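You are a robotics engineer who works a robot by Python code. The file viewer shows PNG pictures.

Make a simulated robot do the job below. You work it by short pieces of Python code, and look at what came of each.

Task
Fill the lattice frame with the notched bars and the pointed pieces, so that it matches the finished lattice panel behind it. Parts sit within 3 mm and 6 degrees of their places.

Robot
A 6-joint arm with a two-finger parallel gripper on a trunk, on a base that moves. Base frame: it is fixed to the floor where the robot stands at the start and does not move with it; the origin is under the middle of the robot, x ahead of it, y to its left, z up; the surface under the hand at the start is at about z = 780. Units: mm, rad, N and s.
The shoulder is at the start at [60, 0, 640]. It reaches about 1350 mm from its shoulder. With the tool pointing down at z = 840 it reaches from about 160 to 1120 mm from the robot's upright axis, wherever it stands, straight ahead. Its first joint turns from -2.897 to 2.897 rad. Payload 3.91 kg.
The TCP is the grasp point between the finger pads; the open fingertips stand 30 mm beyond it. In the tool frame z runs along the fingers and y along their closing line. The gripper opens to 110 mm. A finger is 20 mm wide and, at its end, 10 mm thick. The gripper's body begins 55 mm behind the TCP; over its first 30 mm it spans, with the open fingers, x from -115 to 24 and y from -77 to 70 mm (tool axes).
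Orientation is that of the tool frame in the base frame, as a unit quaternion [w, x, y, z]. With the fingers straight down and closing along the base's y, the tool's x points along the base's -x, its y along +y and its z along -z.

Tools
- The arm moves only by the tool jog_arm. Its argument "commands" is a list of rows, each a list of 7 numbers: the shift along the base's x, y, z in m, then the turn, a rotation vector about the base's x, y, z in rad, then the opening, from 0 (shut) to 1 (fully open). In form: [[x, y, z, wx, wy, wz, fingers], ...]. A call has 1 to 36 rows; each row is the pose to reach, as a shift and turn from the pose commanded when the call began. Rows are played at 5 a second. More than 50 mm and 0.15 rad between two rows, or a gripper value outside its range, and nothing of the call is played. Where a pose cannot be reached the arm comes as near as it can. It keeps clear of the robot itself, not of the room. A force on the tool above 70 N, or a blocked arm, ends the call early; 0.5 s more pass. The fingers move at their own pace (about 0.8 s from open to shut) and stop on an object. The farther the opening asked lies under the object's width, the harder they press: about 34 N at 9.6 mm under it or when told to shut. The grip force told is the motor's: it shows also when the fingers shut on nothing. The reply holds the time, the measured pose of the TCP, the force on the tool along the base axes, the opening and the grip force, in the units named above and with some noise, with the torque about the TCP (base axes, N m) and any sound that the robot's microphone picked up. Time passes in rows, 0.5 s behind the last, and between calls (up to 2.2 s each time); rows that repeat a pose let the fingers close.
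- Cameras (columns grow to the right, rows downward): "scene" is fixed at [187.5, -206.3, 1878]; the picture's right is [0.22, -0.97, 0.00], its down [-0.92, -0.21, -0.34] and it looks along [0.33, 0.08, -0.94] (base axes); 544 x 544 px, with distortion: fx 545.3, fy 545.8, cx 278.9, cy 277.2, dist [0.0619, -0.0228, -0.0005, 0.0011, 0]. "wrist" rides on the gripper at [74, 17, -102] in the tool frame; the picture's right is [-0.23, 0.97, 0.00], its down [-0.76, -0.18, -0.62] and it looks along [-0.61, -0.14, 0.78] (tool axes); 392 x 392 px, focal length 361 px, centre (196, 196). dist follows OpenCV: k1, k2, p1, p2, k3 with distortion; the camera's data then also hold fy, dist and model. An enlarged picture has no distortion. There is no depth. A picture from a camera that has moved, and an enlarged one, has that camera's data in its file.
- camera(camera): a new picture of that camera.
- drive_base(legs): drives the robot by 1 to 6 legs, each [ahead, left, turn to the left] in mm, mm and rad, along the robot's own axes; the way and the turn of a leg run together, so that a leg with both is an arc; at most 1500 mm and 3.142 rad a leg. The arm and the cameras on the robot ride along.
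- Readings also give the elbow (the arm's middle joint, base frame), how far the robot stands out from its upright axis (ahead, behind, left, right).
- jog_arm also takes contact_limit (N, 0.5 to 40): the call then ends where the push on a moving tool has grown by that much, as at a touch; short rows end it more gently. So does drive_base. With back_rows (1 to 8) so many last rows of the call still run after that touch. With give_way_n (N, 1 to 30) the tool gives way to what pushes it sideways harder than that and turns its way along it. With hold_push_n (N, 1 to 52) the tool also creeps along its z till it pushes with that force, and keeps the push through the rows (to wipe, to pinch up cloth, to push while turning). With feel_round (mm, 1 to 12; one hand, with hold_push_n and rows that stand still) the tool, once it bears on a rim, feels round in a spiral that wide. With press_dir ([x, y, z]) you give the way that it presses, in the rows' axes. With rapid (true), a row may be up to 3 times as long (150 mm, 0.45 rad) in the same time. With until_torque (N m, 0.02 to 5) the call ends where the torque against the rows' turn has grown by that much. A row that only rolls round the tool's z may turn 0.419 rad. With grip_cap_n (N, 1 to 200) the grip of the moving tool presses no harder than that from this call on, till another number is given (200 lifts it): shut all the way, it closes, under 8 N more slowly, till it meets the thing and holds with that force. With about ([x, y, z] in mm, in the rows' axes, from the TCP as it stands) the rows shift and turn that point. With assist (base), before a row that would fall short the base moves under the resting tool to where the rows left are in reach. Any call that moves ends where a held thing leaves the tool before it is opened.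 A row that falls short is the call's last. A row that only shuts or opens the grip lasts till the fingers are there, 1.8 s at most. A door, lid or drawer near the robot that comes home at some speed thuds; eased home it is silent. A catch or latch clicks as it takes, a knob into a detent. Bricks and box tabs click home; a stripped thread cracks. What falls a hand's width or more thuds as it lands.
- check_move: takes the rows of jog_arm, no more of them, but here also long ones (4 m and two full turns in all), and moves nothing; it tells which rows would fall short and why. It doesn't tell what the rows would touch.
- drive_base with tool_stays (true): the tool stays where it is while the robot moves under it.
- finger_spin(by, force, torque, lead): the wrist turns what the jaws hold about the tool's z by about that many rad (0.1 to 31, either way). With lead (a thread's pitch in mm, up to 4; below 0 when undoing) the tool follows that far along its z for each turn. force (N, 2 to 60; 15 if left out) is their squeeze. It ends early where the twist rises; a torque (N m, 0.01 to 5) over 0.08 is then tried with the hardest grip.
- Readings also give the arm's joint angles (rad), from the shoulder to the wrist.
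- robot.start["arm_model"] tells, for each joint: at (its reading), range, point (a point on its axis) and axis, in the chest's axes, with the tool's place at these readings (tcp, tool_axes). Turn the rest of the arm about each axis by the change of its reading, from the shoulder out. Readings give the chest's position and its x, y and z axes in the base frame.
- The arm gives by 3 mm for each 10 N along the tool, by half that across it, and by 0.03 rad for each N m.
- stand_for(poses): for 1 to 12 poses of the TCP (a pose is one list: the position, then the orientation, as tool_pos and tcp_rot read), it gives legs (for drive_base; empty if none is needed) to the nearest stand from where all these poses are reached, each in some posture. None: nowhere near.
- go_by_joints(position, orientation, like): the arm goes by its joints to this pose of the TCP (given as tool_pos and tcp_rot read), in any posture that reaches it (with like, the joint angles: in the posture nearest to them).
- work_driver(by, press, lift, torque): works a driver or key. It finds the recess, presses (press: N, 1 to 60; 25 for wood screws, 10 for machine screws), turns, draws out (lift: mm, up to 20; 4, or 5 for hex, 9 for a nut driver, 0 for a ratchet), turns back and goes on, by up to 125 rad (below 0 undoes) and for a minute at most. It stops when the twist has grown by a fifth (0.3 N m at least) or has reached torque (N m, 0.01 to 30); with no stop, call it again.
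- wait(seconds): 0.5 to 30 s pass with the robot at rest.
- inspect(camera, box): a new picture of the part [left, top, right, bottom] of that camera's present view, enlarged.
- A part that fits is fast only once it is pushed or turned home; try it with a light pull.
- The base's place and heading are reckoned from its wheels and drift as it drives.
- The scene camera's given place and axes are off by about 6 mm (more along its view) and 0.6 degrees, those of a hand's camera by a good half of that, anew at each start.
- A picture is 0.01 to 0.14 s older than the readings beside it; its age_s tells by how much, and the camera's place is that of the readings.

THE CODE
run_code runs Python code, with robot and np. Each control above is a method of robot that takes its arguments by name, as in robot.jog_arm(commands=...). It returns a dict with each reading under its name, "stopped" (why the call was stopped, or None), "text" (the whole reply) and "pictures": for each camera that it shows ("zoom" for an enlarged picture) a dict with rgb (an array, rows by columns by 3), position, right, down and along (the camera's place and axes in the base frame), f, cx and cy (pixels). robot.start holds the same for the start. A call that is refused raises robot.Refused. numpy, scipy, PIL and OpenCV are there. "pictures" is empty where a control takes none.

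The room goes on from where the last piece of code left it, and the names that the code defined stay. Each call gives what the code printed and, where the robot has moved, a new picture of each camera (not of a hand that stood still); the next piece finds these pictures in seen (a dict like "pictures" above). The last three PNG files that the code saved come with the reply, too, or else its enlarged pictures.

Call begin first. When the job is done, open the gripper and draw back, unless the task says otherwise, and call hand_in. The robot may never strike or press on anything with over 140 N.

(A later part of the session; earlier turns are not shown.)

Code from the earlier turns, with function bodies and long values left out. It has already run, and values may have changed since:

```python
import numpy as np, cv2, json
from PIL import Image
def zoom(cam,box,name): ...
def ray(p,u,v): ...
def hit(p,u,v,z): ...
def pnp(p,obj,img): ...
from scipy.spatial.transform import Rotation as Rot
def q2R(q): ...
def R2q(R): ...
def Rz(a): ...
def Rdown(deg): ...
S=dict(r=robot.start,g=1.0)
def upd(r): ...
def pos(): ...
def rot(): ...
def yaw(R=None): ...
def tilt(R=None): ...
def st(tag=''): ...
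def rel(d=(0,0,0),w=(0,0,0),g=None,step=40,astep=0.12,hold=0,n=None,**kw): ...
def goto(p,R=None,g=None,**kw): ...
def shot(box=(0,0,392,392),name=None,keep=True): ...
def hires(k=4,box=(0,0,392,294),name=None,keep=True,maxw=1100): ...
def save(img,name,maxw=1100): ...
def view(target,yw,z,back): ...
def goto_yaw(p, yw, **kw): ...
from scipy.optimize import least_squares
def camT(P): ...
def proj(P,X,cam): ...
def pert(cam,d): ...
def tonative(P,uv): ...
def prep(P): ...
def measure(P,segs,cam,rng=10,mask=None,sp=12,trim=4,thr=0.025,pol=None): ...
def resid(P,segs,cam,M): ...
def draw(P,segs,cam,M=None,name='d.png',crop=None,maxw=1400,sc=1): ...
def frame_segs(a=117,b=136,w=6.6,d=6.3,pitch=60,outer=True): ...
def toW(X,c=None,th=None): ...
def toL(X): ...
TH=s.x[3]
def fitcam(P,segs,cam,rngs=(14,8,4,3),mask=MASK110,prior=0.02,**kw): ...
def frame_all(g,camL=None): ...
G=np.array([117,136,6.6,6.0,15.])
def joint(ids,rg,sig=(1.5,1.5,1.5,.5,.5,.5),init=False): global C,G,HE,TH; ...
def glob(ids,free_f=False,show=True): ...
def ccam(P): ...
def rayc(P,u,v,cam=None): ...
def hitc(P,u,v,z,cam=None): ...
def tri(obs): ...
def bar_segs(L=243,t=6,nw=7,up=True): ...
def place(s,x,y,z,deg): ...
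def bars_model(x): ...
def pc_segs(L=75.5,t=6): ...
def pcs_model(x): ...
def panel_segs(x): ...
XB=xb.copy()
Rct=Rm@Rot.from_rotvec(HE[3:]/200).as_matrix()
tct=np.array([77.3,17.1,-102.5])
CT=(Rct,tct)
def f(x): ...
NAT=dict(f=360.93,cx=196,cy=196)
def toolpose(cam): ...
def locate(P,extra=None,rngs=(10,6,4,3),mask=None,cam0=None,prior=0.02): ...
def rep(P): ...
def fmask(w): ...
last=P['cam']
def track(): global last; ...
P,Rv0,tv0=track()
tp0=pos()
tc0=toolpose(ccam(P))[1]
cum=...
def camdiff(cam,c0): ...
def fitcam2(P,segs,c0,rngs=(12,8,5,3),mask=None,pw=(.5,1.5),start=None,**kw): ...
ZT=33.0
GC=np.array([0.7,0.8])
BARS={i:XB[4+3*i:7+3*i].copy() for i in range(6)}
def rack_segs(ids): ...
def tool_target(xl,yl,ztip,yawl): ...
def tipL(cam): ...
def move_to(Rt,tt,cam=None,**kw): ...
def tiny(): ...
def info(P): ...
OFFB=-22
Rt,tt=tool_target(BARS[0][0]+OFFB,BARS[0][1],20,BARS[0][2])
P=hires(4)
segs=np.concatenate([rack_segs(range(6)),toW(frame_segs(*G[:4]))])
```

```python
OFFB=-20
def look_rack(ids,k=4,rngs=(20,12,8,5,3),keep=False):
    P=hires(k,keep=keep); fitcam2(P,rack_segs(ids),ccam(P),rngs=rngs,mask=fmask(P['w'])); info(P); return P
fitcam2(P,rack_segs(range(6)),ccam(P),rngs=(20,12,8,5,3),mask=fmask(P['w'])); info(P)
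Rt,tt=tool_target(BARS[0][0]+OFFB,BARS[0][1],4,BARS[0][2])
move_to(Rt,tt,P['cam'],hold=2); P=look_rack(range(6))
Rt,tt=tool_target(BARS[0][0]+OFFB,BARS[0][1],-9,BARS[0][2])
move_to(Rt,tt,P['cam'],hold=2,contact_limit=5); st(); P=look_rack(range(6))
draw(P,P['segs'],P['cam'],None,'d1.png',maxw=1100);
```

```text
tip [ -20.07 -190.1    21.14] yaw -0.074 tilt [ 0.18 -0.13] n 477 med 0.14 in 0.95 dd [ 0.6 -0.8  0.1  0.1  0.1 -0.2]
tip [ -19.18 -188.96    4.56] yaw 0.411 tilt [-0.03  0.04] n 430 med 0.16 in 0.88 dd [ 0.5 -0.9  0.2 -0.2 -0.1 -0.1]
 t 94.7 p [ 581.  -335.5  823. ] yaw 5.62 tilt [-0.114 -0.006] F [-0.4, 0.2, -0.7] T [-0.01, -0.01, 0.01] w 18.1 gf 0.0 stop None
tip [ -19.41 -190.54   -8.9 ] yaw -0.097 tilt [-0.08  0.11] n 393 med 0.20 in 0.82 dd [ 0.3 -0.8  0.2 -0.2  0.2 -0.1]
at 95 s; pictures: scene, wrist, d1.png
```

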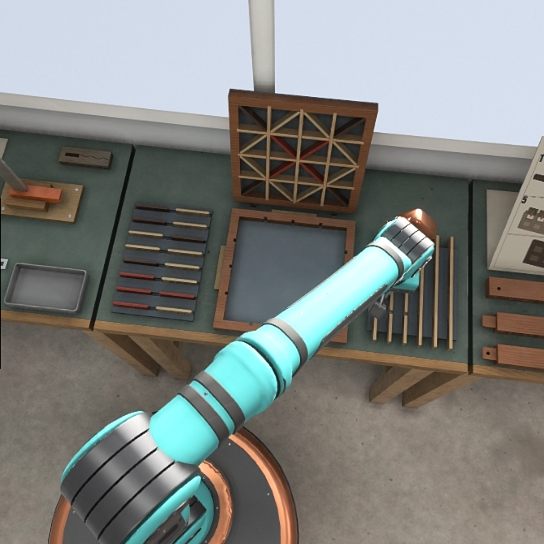

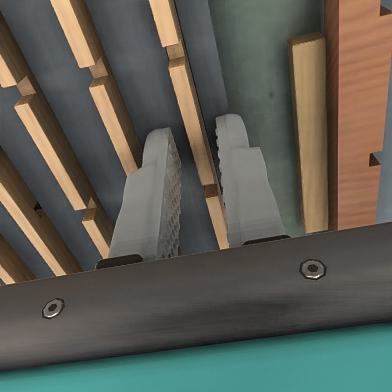

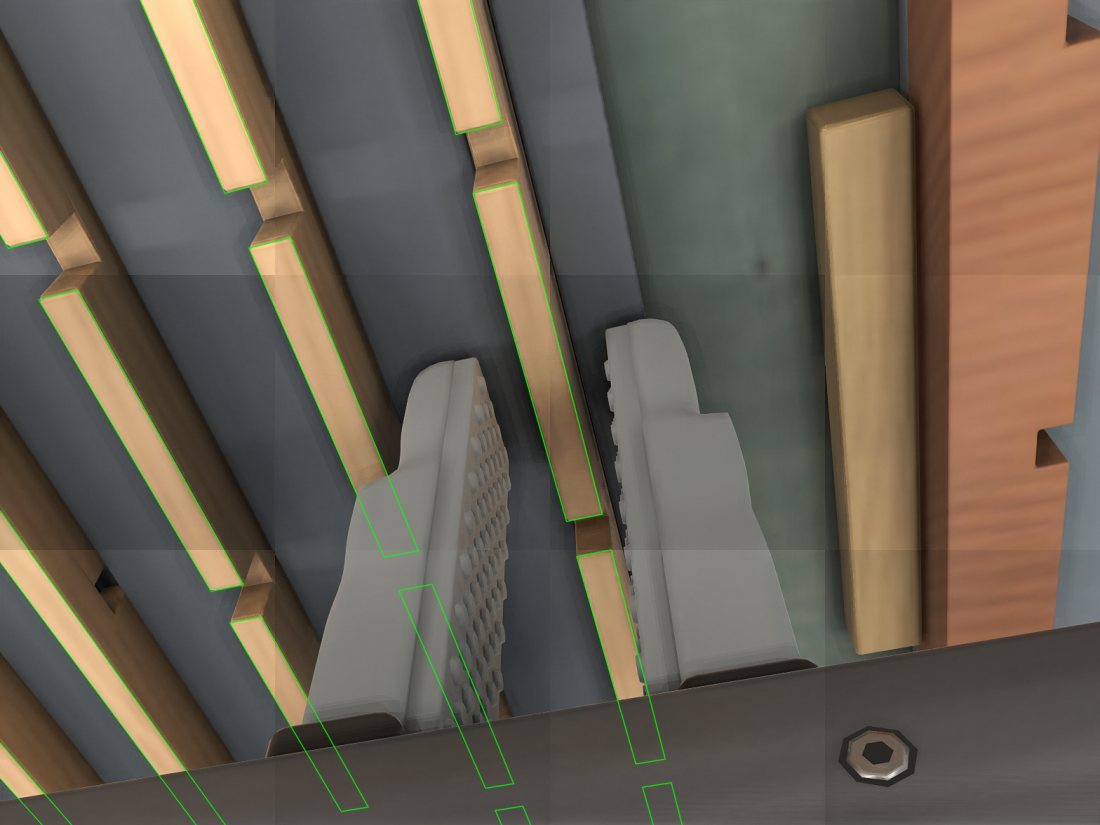

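```python
def relL(d,dyaw=0,**kw): return rel(Rz(np.radians(TH))@np.array(d,float),(0,0,np.radians(dyaw)),**kw)
relL((0,.8,-.7),hold=2); Pa=look_rack(range(6))
rel(g=0,hold=5); st()
Pb=look_rack(range(1,6)); upd(robot.wait(seconds=1)); st()
draw(Pb,rack_segs(range(6)),Pb['cam'],None,'d1.png',crop=(400,0,1100,900));
```

```text
tip [ -19.   -189.44   -9.38] yaw -0.095 tilt [-0.07  0.11] n 398 med 0.17 in 0.84 dd [-0.8 -0.3 -0.8 -0.2  0.3 -0.4]
 t 96.9 p [ 580.1 -333.6  819.5] yaw 5.62 tilt [-0.12   0.109] F [0.4, -0.7, 0.5] T [0.01, -0.07, 0.04] w 5.0 gf 33.5 stop None
tip [ -19.79 -189.49   -9.95] yaw -0.021 tilt [-0.05  0.2 ] n 291 med 0.21 in 0.85 dd [-0.3 -0.7 -0.6  0.1  0.2 -0.1]
 t 97.9 p [ 580.1 -333.5  819.5] yaw 5.62 tilt [-0.12   0.109] F [0.2, 0.4, 0.5] T [0.0, -0.04, 0.01] w 5.0 gf 33.2 stop None
at 98 s; pictures: scene, wrist, d1.png
```

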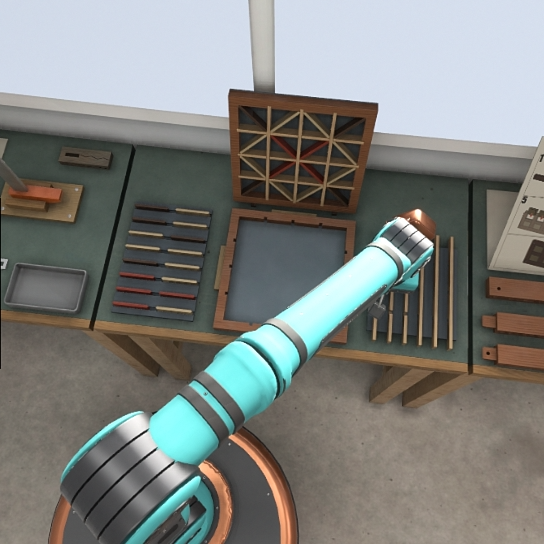

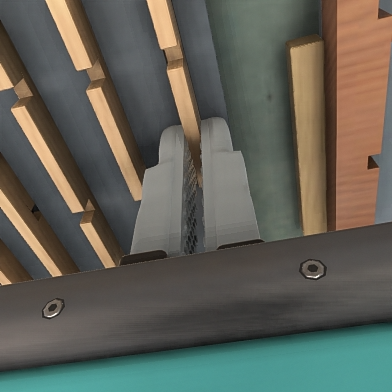

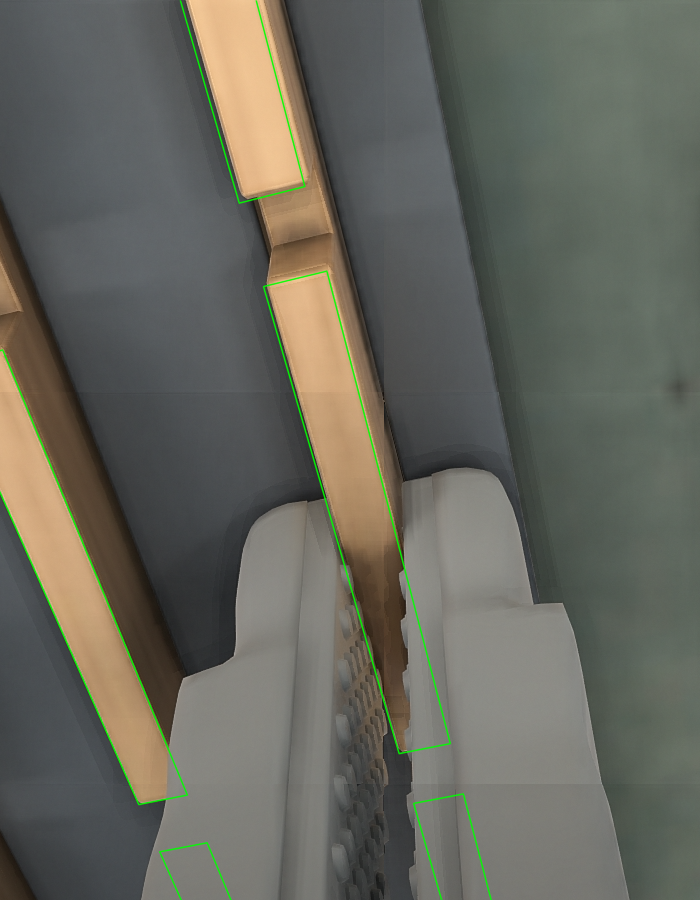

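```python
def compose(A,B): return A[0]@B[0],A[0]@B[1]+A[1]
def inv(A): return A[0].T,-A[0].T@A[1]
def poseL(x,y,z,deg): return Rz(np.radians(TH+deg)),toW([x,y,z])
def app(A,X): return np.asarray(X)@A[0].T+A[1]
def pobj(A,d):  # perturb an object pose in its own axes: mm, degrees
    return A[0]@Rot.from_rotvec(np.radians(d[3:6])).as_matrix(),A[1]+A[0]@np.array(d[:3])
def fit_held(P,segs,H0,sig,rngs=(10,6,4,3),mask=None,pivot=(0,0,0),**kw):
    mask=fmask(P['w']) if mask is None else mask
    pv=(np.eye(3),np.array(pivot,float))
    def HH(d): return compose(pobj(compose(H0,pv),d),inv(pv))
    d=np.zeros(6)
    for rg in rngs:
        M=measure(P,app(HH(d),segs),CT,rg,mask,**kw); sc=max(.5,rg/5)
        def f(d):
            r=resid(P,app(HH(d),segs),CT,M); return np.r_[np.sign(r)*sc*np.sqrt(np.log1p((r/sc)**2)),d/np.array(sig)]
        d=least_squares(f,d,max_nfev=25).x
    H=HH(d); r=resid(P,app(H,segs),CT,M); P['Mh']=M
    print('held d',d.round(3),'n',len(M),'med %.2f'%np.median(abs(r)),'in %.2f'%np.mean(abs(r)<.8),'t',H[1].round(2),'axis',H[0][:,0].round(4))
    return H
H0=compose(inv(toolpose(Pb['cam'])),poseL(BARS[0][0],BARS[0][1],XB[3],BARS[0][2]))
BS=bar_segs(243.1,5.72,7.25,True)
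Hb=fit_held(Pb,BS,H0,(2,2,.01,.01,.01,2),pivot=(OFFB,0,0))
rel((0,0,12),contact_limit=8); st(); rel((0,0,60),hold=2); st()
Ph=hires(4,keep=False)
H=fit_held(Ph,BS,Hb,(2,2,.01,.01,.01,2),pivot=(OFFB,0,0))
draw(Ph,app(H,BS),CT,Ph['Mh'],'d1.png',crop=(400,0,1100,800));
```

```text
held d [-0.155  0.111  0.    -0.     0.    -0.305] n 65 med 0.20 in 0.74 t [-20.09   0.63  23.23] axis [-1.    -0.003 -0.001]
 t 99.1 p [ 581.7 -333.5  832.3] yaw 5.62 tilt [-0.234  0.103] F [-0.2, 0.6, -1.6] T [0.02, 0.08, 0.01] w 5.0 gf 34.1 stop None
 t 100.0 p [ 579.2 -334.2  894. ] yaw 5.62 tilt [-0.12   0.109] F [0.5, -0.3, 0.2] T [0.01, 0.0, -0.03] w 5.0 gf 34.1 stop None
held d [ 0.015 -0.009  0.    -0.     0.    -0.051] n 66 med 0.19 in 0.73 t [-20.1    0.61  23.23] axis [-1.    -0.004 -0.001]
at 100 s; pictures: scene, wrist, d1.png
```

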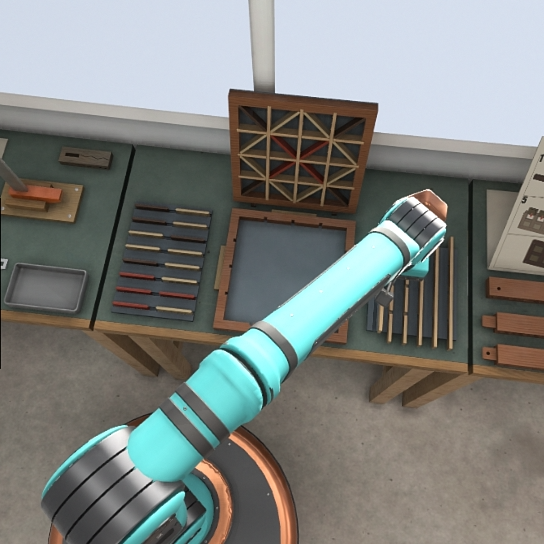

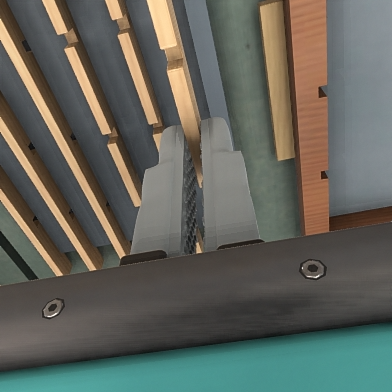

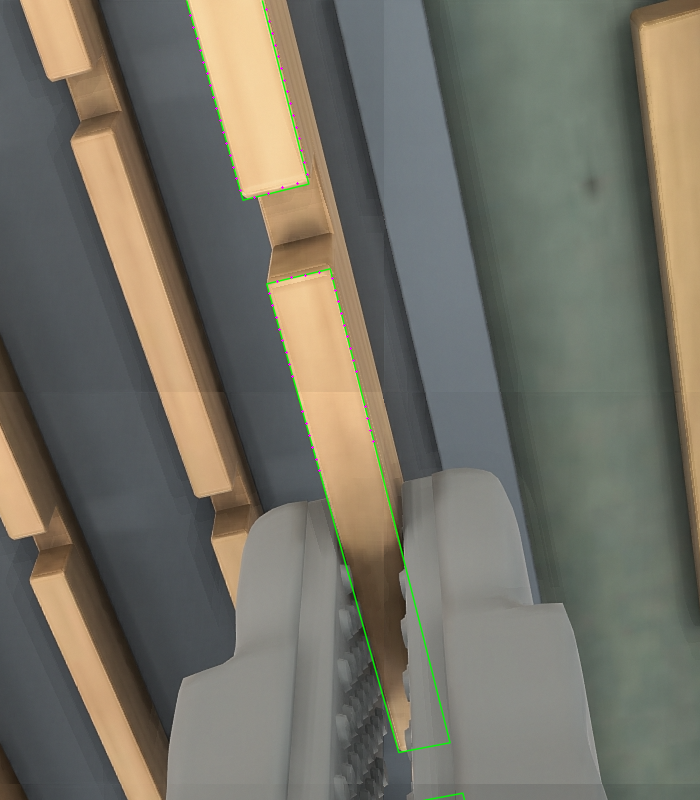

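```python
def boxmask(H,hl,ht,h,m=None,pad=1.0):
    m=np.zeros((392,392),np.uint8) if m is None else m.copy()
    X=app(H,[(x,y,z) for x in np.linspace(-hl-pad,hl+pad,25) for y in(-ht-pad,ht+pad) for z in(pad,-h-pad)])
    X=X[((X-tct)@Rct)[:,2]>30]
    cv2.fillConvexPoly(m,cv2.convexHull(np.round(proj(NAT,X,CT)).astype(np.int32)),1); return m
def heldL(cam,H):
    R,t=compose(toolpose(cam),H); Rl=Rz(-np.radians(TH))@R
    return toL(t),np.degrees(np.arctan2(Rl[1,0],Rl[0,0])),np.degrees(Rl[2,:2])
def world_segs(cam): return toW(frame_all(G,toL(cam[1])))
def look_frame(H=None,hl=121.5,k=4,rngs=(16,10,6,4,3),start=None,segfn=None,**kw):
    P=hires(k,keep=False); m=fmask(P['w'])
    if H is not None: m=boxmask(H,hl,3,18,m)
    c0=ccam(P)
    fitcam2(P,(segfn or world_segs)(c0),c0,rngs=rngs,mask=m,start=start,**kw)
    s='n %d med %.2f in %.2f dd %s'%(len(P['M']),np.median(abs(P['res'])),np.mean(abs(P['res'])<.8),P['dd'].round(1))
    if H is not None:
        p,y,tl=heldL(P['cam'],H); P['hp']=p;P['hy']=y;P['ht']=tl; print('part',p.round(2),'yaw %.3f'%y,'pitch/roll',tl.round(2),s)
    else: info(P)
    return P
def part_to(H,x,y,z,deg,cam=None,**kw):
    Rt,tt=compose(poseL(x,y,z,deg),inv(H)); return move_to(Rt,tt,cam,**kw)
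part_to(H,-20,-60,90,45); part_to(H,-60,0,75,90,hold=2); st()
P=look_frame(H); draw(P,P['segs'],P['cam'],P['M'],'d1.png',maxw=900)
part_to(H,-60,0,30,90,P['cam'],hold=2); st()
P=look_frame(H); draw(P,P['segs'],P['cam'],P['M'],'d2.png',maxw=900);
```

```text
t 104.0 p [ 523.  -168.4  892.4] yaw 95.91 tilt [-0.4   -0.102] F [0.7, 0.2, -0.2] T [-0.01, 0.0, -0.02] w 5.0 gf 34.0 stop None
part [-59.11   2.03  72.61] yaw 89.921 pitch/roll [-0.11  0.32] n 241 med 0.17 in 0.88 dd [-0.3  0.6  0.3  0.7 -0.2  0.1]
 t 105.2 p [ 522.9 -170.2  849.4] yaw 96.08 tilt [0.162 0.009] F [-0.2, -0.8, -0.4] T [0.0, 0.02, -0.04] w 5.0 gf 34.4 stop None
part [-59.86  -1.38  29.35] yaw 90.004 pitch/roll [ 0.06 -0.08] n 203 med 0.10 in 0.95 dd [0.3 1.1 0.6 0.4 0.1 0.3]
at 105 s; pictures: scene, wrist, d1.png, d2.png
```

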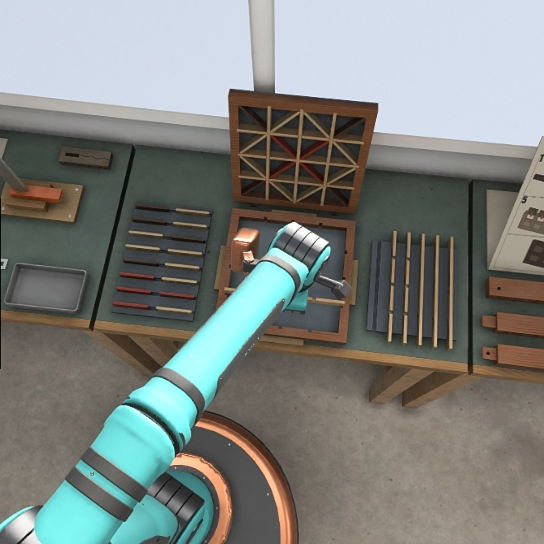

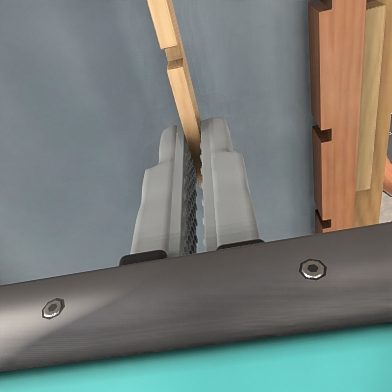

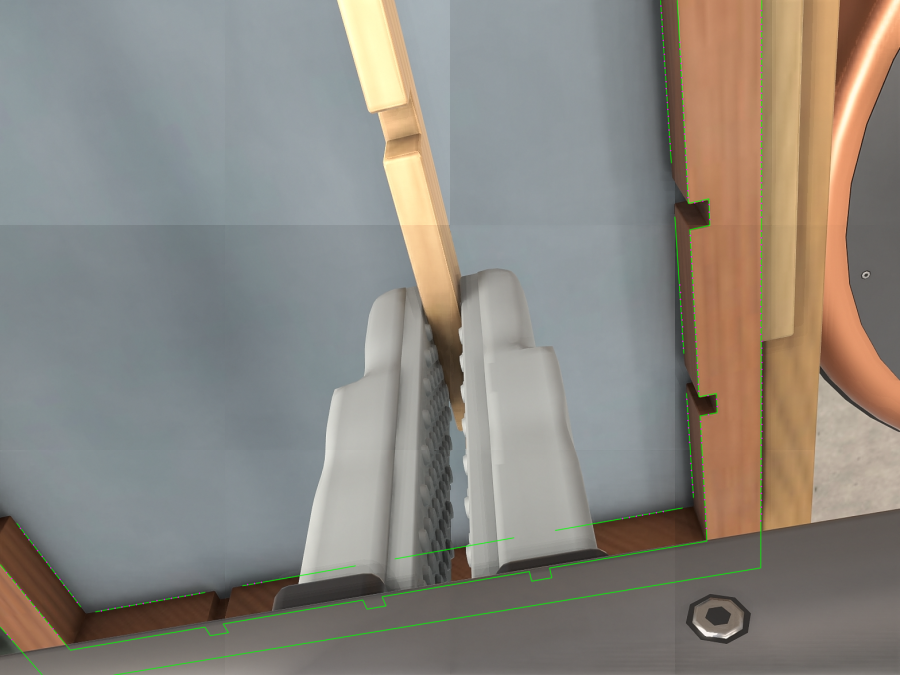

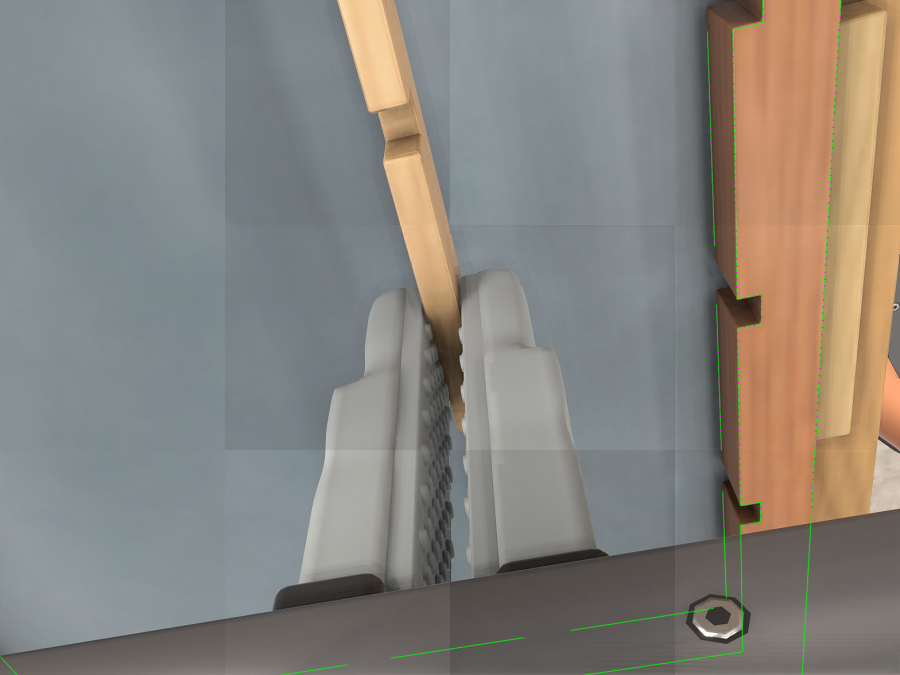

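```python
def align(P,H,x,y,z,deg,tol=.25,ytol=.08,it=8,ztol=1.0,look=None,**kw):
    look=look or look_frame
    tgt=np.array([x,y,z],float)
    for i in range(it):
        e=tgt-P['hp']; ey=(deg-P['hy']+180)%360-180
        if abs(e[:2]).max()<tol and abs(ey)<ytol and abs(e[2])<ztol: return P,True
        g=1 if np.linalg.norm(e)>1.5 else .7
        if abs(ey)>=ytol:
            # turn about the part's centre
            R,t=toolpose(P['cam']); c=toW(P['hp']); dR=Rz(np.radians(ey*(1 if abs(ey)>.6 else .7)))
            rel(c+dR@(t-c)-t+Rz(np.radians(TH))@e*g,Rot.from_matrix(dR).as_rotvec(),hold=2)
        else: relL(e*g,hold=2)
        P=look(H,**kw)
    return P,False
P,ok=align(P,H,-60,0,20.5,90); print(ok); tiny()
```

```text
part [-60.62   0.58  20.93] yaw 90.012 pitch/roll [ 0.05 -0.03] n 200 med 0.11 in 0.93 dd [-0.3  0.9  0.3  0.4  0.   0.1]
part [-60.47   0.51  21.14] yaw 90.006 pitch/roll [ 0.05 -0.07] n 201 med 0.11 in 0.94 dd [-0.3  0.9  0.3  0.4 -0.   0.1]
part [-59.68   0.02  20.99] yaw 90.010 pitch/roll [ 0.03 -0.08] n 198 med 0.12 in 0.94 dd [ 0.3  1.  -0.3  0.2  0.2  0.2]
part [-59.87  -0.59  19.8 ] yaw 90.002 pitch/roll [ 0.07 -0.07] n 197 med 0.11 in 0.94 dd [-0.9  0.7  0.5  0.3  0.   0.1]
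part [-60.26  -0.18  20.62] yaw 90.009 pitch/roll [ 0.07 -0.07] n 201 med 0.11 in 0.95 dd [-0.8  0.4  1.8  0.2  0.3 -0. ]
part [-60.59   0.21  20.58] yaw 90.006 pitch/roll [ 0.08 -0.13] n 149 med 0.12 in 0.93 dd [-0.7  0.4  1.6  0.2  0.2 -0.1]
part [-59.87  -0.19  20.25] yaw 90.004 pitch/roll [ 0.07 -0.07] n 200 med 0.15 in 0.93 dd [-0.7  0.4  1.8  0.3  0.3 -0. ]
True
at 110 s; pictures: scene, wrist, t.png
```

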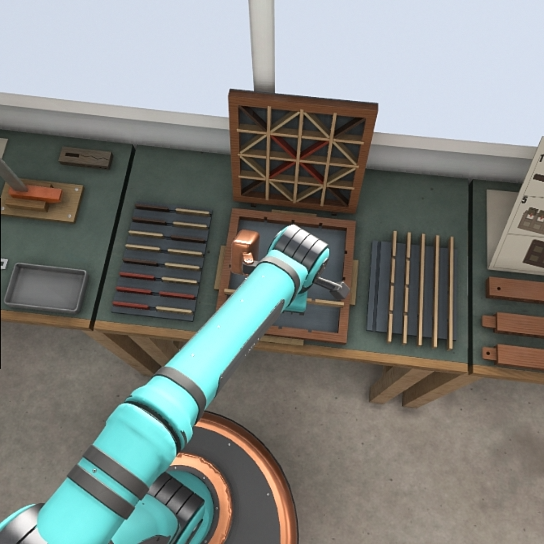

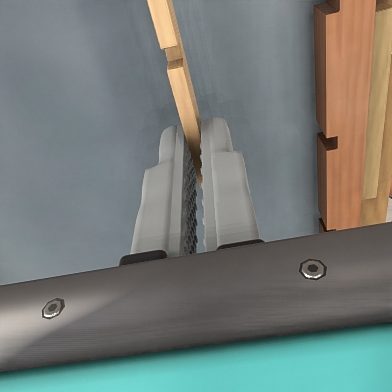

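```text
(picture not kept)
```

```python
def FT(sec=1.0):
    r=upd(robot.wait(seconds=sec)); Rl=Rz(-np.radians(TH))
    return Rl@np.array(r['ft_force']),Rl@np.array(r['ft_torque'])
print(robot.wait(seconds=1)['text'])
for i in range(4):
    relL((0,0,-1.3),hold=1); F,T=FT(); print('F',F.round(1),'T',T.round(2),end=' '); P=look_frame(H)
    if F[2]>1.5 or np.hypot(*T[:2])>.12: break
zz=zoom('scene',[280,260,370,350],'z1.png')
```

```text
time: 111.1
tool_pos: [523.6, -169.3, 840.6]
tcp_rot: [-0.001, 0.744, -0.669, 0.001]
ft_force: [0.3, -0.3, 0.1]
mean force: [0.0, -0.13, -0.01]
ft_torque: [0.02, 0.0, 0.0]
gripper_width: 5.0
finger_force: 34.1
joint angles: [0.354, -0.122, 0.0, 2.124, 0.002, 1.138, -2.03]
elbow: [36.5, 4.8, 1235.7]
robot x, y, heading: [4.0, -0.4, 0.001]
stands out: [602.0, 305.0, 305.0, 305.0]
chest position: [61.8, 0.6, 639.0]
chest axes: [[1.0, 0.0, -0.0023], [0.0, 1.0, 0.0005], [0.0023, -0.0005, 1.0]]
F [-1.3  0.2 -0.5] T [0.01 0.04 0.01] part [-59.82  -0.25  20.26] yaw 90.002 pitch/roll [ 0.08 -0.07] n 200 med 0.10 in 0.94 dd [-0.8  0.3  1.8  0.2  0.3 -0. ]
F [-0.1 -0.4 -0.5] T [-0.02  0.02 -0.01] part [-59.19   0.22  18.07] yaw 89.974 pitch/roll [ 0.17 -0.09] n 197 med 0.10 in 0.95 dd [-0.5  1.3 -0.5  0.1  0.2  0.1]
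F [0.4 0.6 0.3] T [ 0.02  0.01 -0.01] part [-59.74   0.1   16.76] yaw 89.994 pitch/roll [ 0.11 -0.1 ] n 200 med 0.16 in 0.95 dd [-0.6  0.7 -0.2  0.3  0.2  0.1]
F [-1.3 -0.1  0.1] T [-0.03  0.03 -0.03] part [-59.24   0.49  15.75] yaw 90.024 pitch/roll [ 0.18 -0.05] n 198 med 0.12 in 0.94 dd [0.5 0.6 0.1 0.5 0.3 0.4]
at 117 s; pictures: scene, wrist, z1.png
```

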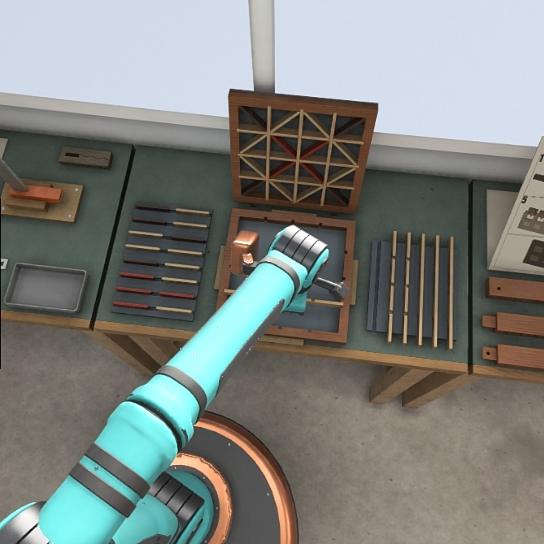

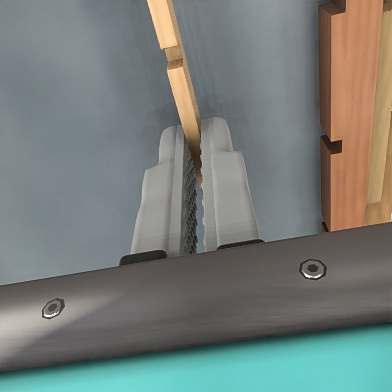

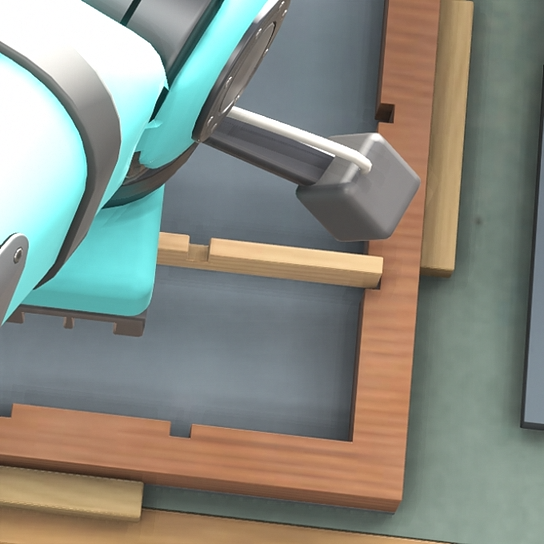

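```python
def FT(sec=1.0):
    r=upd(robot.wait(seconds=sec)); Rl=Rz(-np.radians(TH))
    return Rl@np.array(r['mean force']),Rl@np.array(r['ft_torque'])
def probe(H,d,lim=4,look=None,**kw):
    r=relL(d,contact_limit=lim,step=2,**kw); s=r['stopped']; F,T=FT(); print('stop',bool(s),'F',F.round(1),'T',T.round(2),end=' ')
    P=(look or look_frame)(H); P['F']=F;P['T']=T;P['stop']=s; return P
P=probe(H,(-.3,-.2,-6))
if not P['stop']: P=probe(H,(0,0,-7))
if not P['stop']: P=probe(H,(0,0,-P['hp'][2]-.8))
print(P['stop'])
fit_held(P,BS,H,(2,2,.01,.01,.01,2),pivot=(OFFB,0,0))
zz=zoom('scene',[280,260,370,350],'z1.png')
```

```text
stop False F [ 0.  -0.9  0.3] T [ 0.02 -0.   -0.06] part [-59.83   0.52  10.44] yaw 90.035 pitch/roll [ 0.12 -0.1 ] n 200 med 0.13 in 0.94 dd [-0.6  0.5 -1.   0.2  0.3 -0.1]
stop False F [ 0.3  0.2 -0.2] T [-0.02 -0.02 -0.01] part [-59.72   0.43   3.41] yaw 90.051 pitch/roll [ 0.09 -0.12] n 173 med 0.12 in 0.92 dd [-0.1  0.6  0.5  0.3  0.4 -0. ]
stop False F [-0.2 -0.2  3.5] T [-0.12  0.02 -0.05] part [-59.73   0.1   -0.04] yaw 90.087 pitch/roll [-0.13 -0.13] n 165 med 0.21 in 0.92 dd [ 0.1  0.1 -0.8  0.3  0.2  0.1]
None
held d [-0.075 -0.016  0.    -0.     0.    -0.075] n 67 med 0.21 in 0.72 t [-20.03   0.57  23.23] axis [-1.    -0.005 -0.001]
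at 123 s; pictures: scene, wrist, z1.png
```

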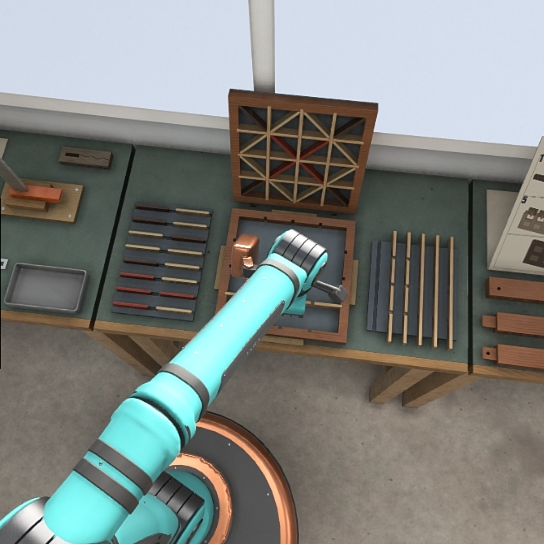

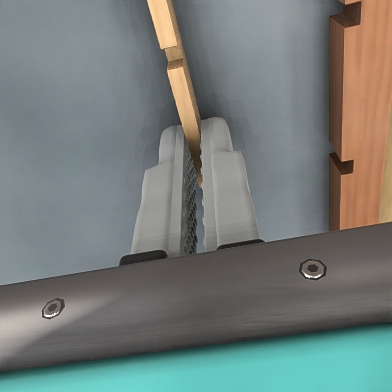

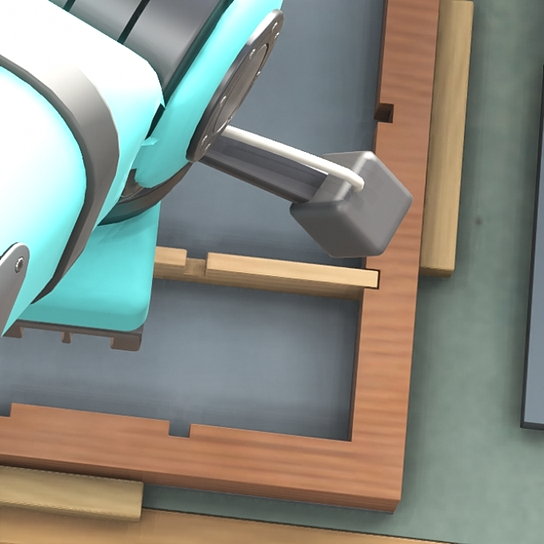

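```python
rel(g=16/110,hold=3); st()
rel((0,0,25),contact_limit=6); rel((0,0,80),hold=2); st()
PL={}
def fit_placed(P,segs,A0,sig=(1,1,.01,.01,.01,1),rngs=(8,5,3),mask=None,**kw):
    mask=fmask(P['w']) if mask is None else mask
    d=np.zeros(6)
    for rg in rngs:
        M=measure(P,app(pobj(A0,d),segs),P['cam'],rg,mask,**kw); sc=max(.5,rg/5)
        def f(d):
            r=resid(P,app(pobj(A0,d),segs),P['cam'],M); return np.r_[np.sign(r)*sc*np.sqrt(np.log1p((r/sc)**2)),d/np.array(sig)]
        d=least_squares(f,d,max_nfev=25).x
    A=pobj(A0,d); r=resid(P,app(A,segs),P['cam'],M)
    Rl=Rz(-np.radians(TH))@A[0]; out=np.r_[toL(A[1]),np.degrees(np.arctan2(Rl[1,0],Rl[0,0]))]
    print('placed',out.round(2),'n',len(M),'med %.2f'%(np.median(abs(r)) if len(r) else -1)); return out
P=look_frame()
PL[0]=fit_placed(P,BS,poseL(-60,0,0,90))
draw(P,np.concatenate([P['segs'],app(poseL(*PL[0]),BS)]),P['cam'],None,'d1.png',maxw=1100);
```

```text
t 124.5 p [ 522.2 -169.7  819.2] yaw 96.00 tilt [ 0. -0.] F [-0.6, -1.0, 0.2] T [-0.02, -0.01, 0.0] w 15.9 gf 0.1 stop None
 t 127.1 p [ 521.8 -168.6  923.1] yaw 96.00 tilt [ 0. -0.] F [-0.6, -0.3, 0.1] T [0.01, 0.01, -0.01] w 15.9 gf 0.2 stop None
tip [-60.23 -19.41  93.25] yaw 90.278 tilt [-0.04 -0.09] n 302 med 0.10 in 0.98 dd [ 0.5  0.6 -0.1  0.   0.   0.2]
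placed [-59.96   0.09  -0.    90.03] n 75 med 0.05
at 127 s; pictures: scene, wrist, d1.png
```

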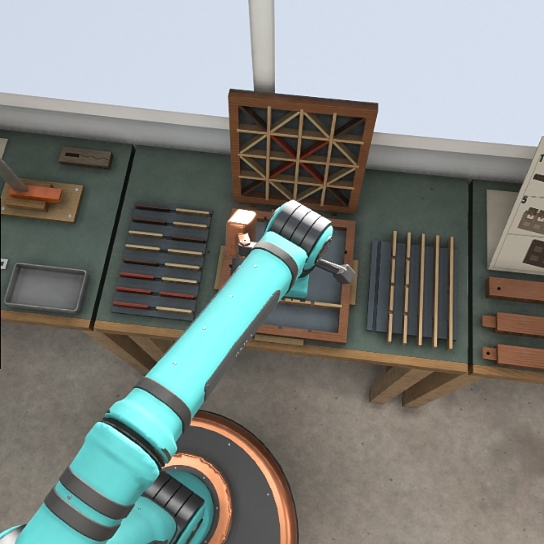

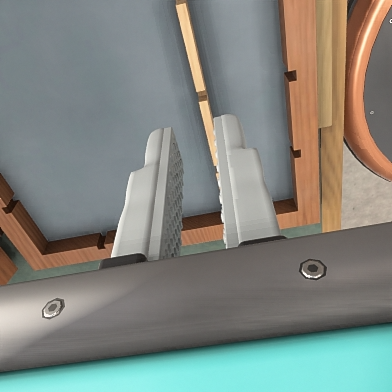

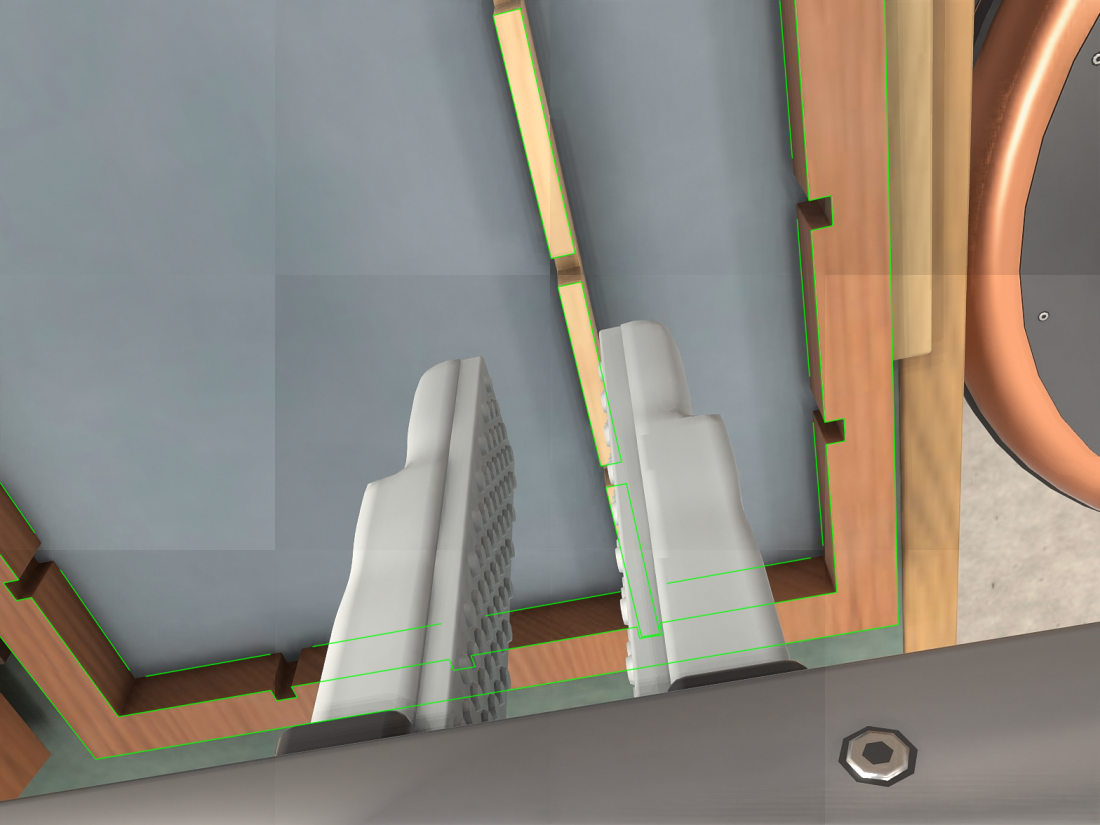

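```python
BSD=bar_segs(243.1,5.72,7.25,False)
def world_segs(cam):
    return np.concatenate([toW(frame_all(G,toL(cam[1])))]+[app(poseL(*PL[i]),BS if i<3 else BSD) for i in PL])
def cur_cam(): return ccam(robot.camera(camera='wrist')['pictures']['wrist'])
def pick_bar(i,off=-20,yl=0):
    ids=[j for j in range(i,6)]
    b=BARS[i]; gx,gy=b[0]+off,b[1]+off*np.sin(np.radians(b[2]))
    Rt,tt=tool_target(gx,gy,80,b[2]+yl+.2); move_to(Rt,tt,g=18/110,hold=1)
    Rt,tt=tool_target(gx,gy,20,b[2]+yl+.2); move_to(Rt,tt,hold=2)
    P=look_rack(ids); assert np.mean(abs(P['res'])<.8)>.6
    Rt,tt=tool_target(gx,gy,4,b[2]+yl+.2); move_to(Rt,tt,P['cam'],hold=2); P=look_rack(ids)
    p=tipL(P['cam'])[0]; assert abs(p[1]-gy)<2.5
    r=relL(np.array([gx,gy-.15,-9.5])-p,contact_limit=5,hold=2); assert not r['stopped'],r['stopped']
    P=look_rack(ids)
    for _ in range(3):
        p=tipL(P['cam'])[0]
        if abs(p[1]-gy+.15)<.45: break
        relL((0,(gy-.15-p[1])*.9,0),hold=2); P=look_rack(ids)
    rel(g=0,hold=5); st()
    Pb=look_rack(ids[1:])
    H0=compose(inv(toolpose(Pb['cam'])),poseL(b[0],b[1],XB[3],b[2]))
    r=rel((0,0,12),contact_limit=8); assert not r['stopped'],r['stopped']
    rel((0,0,70),hold=2); st()
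    return H0
H0=pick_bar(1)
part_to(H0,-20,-60,90,45); part_to(H0,0,0,60,90,hold=2); st()
Ph=hires(4,keep=False); H=fit_held(Ph,BS,H0,(2,2,.01,.01,.01,2),pivot=(OFFB,0,0))
P=look_frame(H); draw(P,np.concatenate([P['segs'],app(compose(toolpose(P['cam']),H),BS)]),P['cam'],None,'d1.png',maxw=900);
```

```text
tip [ -18.98 -219.6    20.1 ] yaw 0.260 tilt [-0.01 -0.17] n 487 med 0.19 in 0.95 dd [ 0.3 -2.   0.1  0.2  0.   0. ]
tip [ -17.88 -219.67    2.89] yaw 0.795 tilt [0.35 0.54] n 436 med 0.19 in 0.93 dd [-0.4 -0.5 -0.1 -0.1  0.1 -0.2]
tip [ -18.22 -218.8    -8.98] yaw 0.787 tilt [0.43 0.53] n 405 med 0.23 in 0.90 dd [-0.3 -1.2 -0.3  0.  -0.  -0.2]
tip [ -18.65 -219.86   -9.78] yaw 0.785 tilt [0.39 0.5 ] n 404 med 0.26 in 0.88 dd [ 1.   0.7  0.5 -0.2  0.2  0. ]
 t 135.5 p [ 583.7 -364.1  819.4] yaw 6.42 tilt [0.432 0.484] F [-0.1, -0.7, 0.9] T [0.02, 0.0, -0.02] w 5.1 gf 33.5 stop None
tip [ -18.74 -219.91  -10.1 ] yaw 0.782 tilt [0.43 0.53] n 298 med 0.27 in 0.88 dd [ 1.   0.5  0.8 -0.5  0.3 -0.1]
 t 137.3 p [ 580.7 -364.6  901.7] yaw 6.42 tilt [0.318 0.477] F [-0.6, -0.6, 0.0] T [0.01, 0.02, 0.0] w 5.1 gf 33.8 stop None
 t 141.5 p [ 581.1 -162.   882.4] yaw 96.32 tilt [-0.683  0.611] F [-0.5, 0.6, -0.3] T [0.02, 0.01, 0.0] w 5.1 gf 33.7 stop None
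held d [-0.163 -0.403  0.    -0.     0.     0.284] n 67 med 0.32 in 0.76 t [-19.16   0.51  23.26] axis [-1.    -0.007  0.009]
part [ 0.31  0.39 60.94] yaw 90.213 pitch/roll [0.29 0.29] n 299 med 0.17 in 0.99 dd [-1.1  0.2  0.1 -0.   0.1  0. ]
at 142 s; pictures: scene, wrist, d1.png
```

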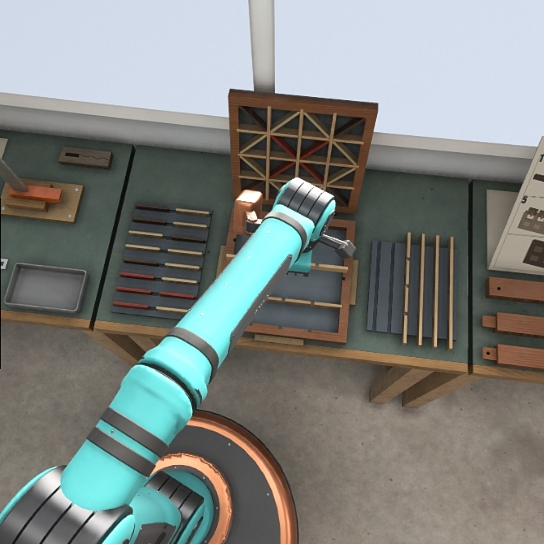

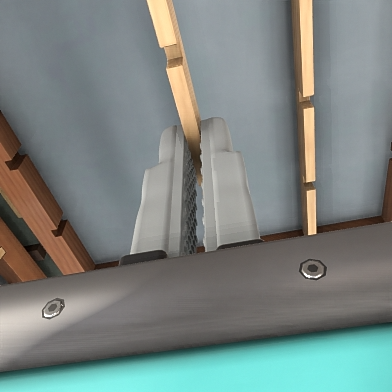

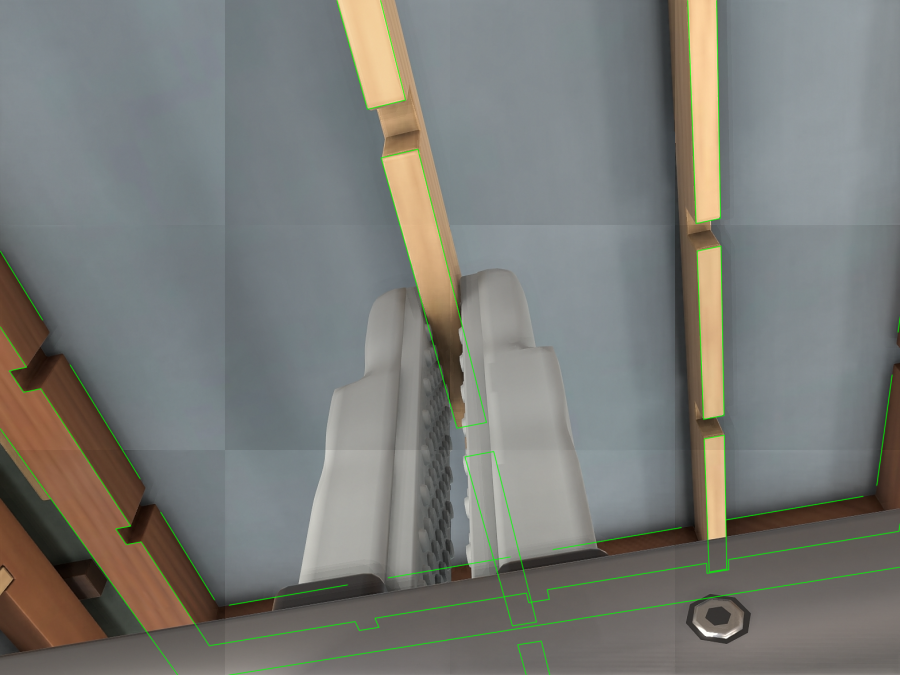

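```python
def deroll(H):
    x=H[0][:,0]; z=np.array([0,0,-1.]); y=np.cross(z,x); y/=np.linalg.norm(y); z=np.cross(x,y)
    return np.array([x,y,z]).T,H[1]
H=deroll(H)
Pz=hires(6,box=(130,0,260,195),keep=False)
def edge_y(P,H,y,z,xs,rg=7):
    s=np.array([[(xs[0],y,z),(xs[1],y,z)]],float); M=measure(P,app(H,s),CT,rg,fmask(P['w']),sp=16)
    out=[]
    for m in M:
        Hi=inv(H); o,d=rayc(P,m[1],m[2],CT); o=app(Hi,o); d=Hi[0]@d; X=o+d*(z-o[2])/d[2]; out.append((X[0],X[1],m[3]))
    return np.array(out)
for y,z in((-3,-.3),(2.9,-.1),(3,-17.7)):
    e=edge_y(Pz,H,y,z,(-90,-30)); print(y,z,np.polyfit(e[:,0]+50,e[:,1],1)); print(e.T.round(2))
save(Pz['rgb'][:700,:500].repeat(2,0).repeat(2,1),'c.png')
```

```text
-3 -0.3 [ 0.002 -2.89 ]
[[-77.13 -76.39 -75.65 -74.89 -74.13 -73.37 -72.59 -71.82 -71.03 -70.24 -69.44 -68.64 -67.82 -67.   -66.18 -65.35 -64.51 -63.66 -56.61 -55.69 -54.76 -53.83 -52.88
  -51.93 -50.97 -50.   -49.03 -48.04 -47.04 -46.04 -45.02 -43.99 -42.96 -41.91 -40.86 -39.79 -38.72 -37.63]
 [ -2.94  -2.94  -2.94  -2.94  -2.94  -2.93  -2.93  -2.93  -2.93  -2.93  -2.93  -2.93  -2.93  -2.93  -2.93  -2.93  -2.93  -2.89  -2.68  -2.88  -2.9   -2.9   -2.9
   -2.9   -2.9   -2.9   -2.89  -2.89  -2.89  -2.89  -2.89  -2.89  -2.89  -2.89  -2.88  -2.88  -2.88  -2.88]
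 [  0.32   0.33   0.32   0.33   0.32   0.31   0.33   0.33   0.33   0.32   0.33   0.33   0.33   0.34   0.34   0.35   0.36   0.15   0.11   0.32   0.37   0.37   0.36
    0.36   0.36   0.38   0.37   0.37   0.36   0.38   0.36   0.36   0.35   0.34   0.33   0.32   0.32   0.3 ]]
2.9 -0.1 [-0.006  2.823]
[[-75.67 -74.92 -74.16 -73.39 -72.62 -71.84 -71.06 -70.27 -69.47 -68.67 -67.85 -67.04 -66.21 -65.38 -64.54 -63.69 -54.79 -53.85 -52.91 -51.96 -51.   -50.03 -49.05
  -48.06 -47.06 -46.05 -45.04 -44.01 -42.97 -41.93 -40.87]
 [  2.97   2.97   2.97   2.97   2.97   2.97   2.96   2.97   2.96   2.97   2.95   2.96   2.95   2.96   2.93   2.84   2.79   2.8    2.79   2.8    2.8    2.8    2.8
    2.8    2.8    2.8    2.8    2.81   2.81   2.81   2.82]
 [  0.11   0.11   0.11   0.1    0.1    0.09   0.09   0.09   0.09   0.09   0.09   0.09   0.09   0.09   0.08   0.03   0.12   0.12   0.12   0.12   0.12   0.12   0.12
    0.12   0.13   0.13   0.14   0.15   0.16   0.17   0.17]]
3 -17.7 [0.001 3.171]
[[-72.42 -71.57 -70.72 -69.86 -68.99 -68.11 -67.23 -66.34 -65.44 -64.54 -63.62 -62.7  -61.77 -60.84 -59.89 -58.94 -57.98 -57.01 -56.03 -55.05 -54.05 -53.05 -52.03
  -51.01 -48.94 -47.89 -46.83 -45.76 -44.68 -43.59 -42.5  -41.39 -40.27 -32.13 -30.92]
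 [  3.15   3.15   3.15   3.15   3.15   3.15   3.15   3.15   3.15   3.15   3.15   3.16   3.16   3.16   3.16   3.16   3.16   3.16   3.16   3.17   3.17   3.17   3.17
    3.17   3.17   3.17   3.17   3.17   3.18   3.18   3.18   3.18   3.18   3.2    3.2 ]
 [  0.16   0.16   0.17   0.17   0.17   0.16   0.17   0.17   0.17   0.17   0.17   0.17   0.18   0.18   0.18   0.18   0.17   0.17   0.17   0.18   0.17   0.17   0.17
    0.18   0.18   0.17   0.18   0.18   0.18   0.17   0.17   0.18   0.17   0.13   0.12]]
at 142 s; pictures: c.png
```

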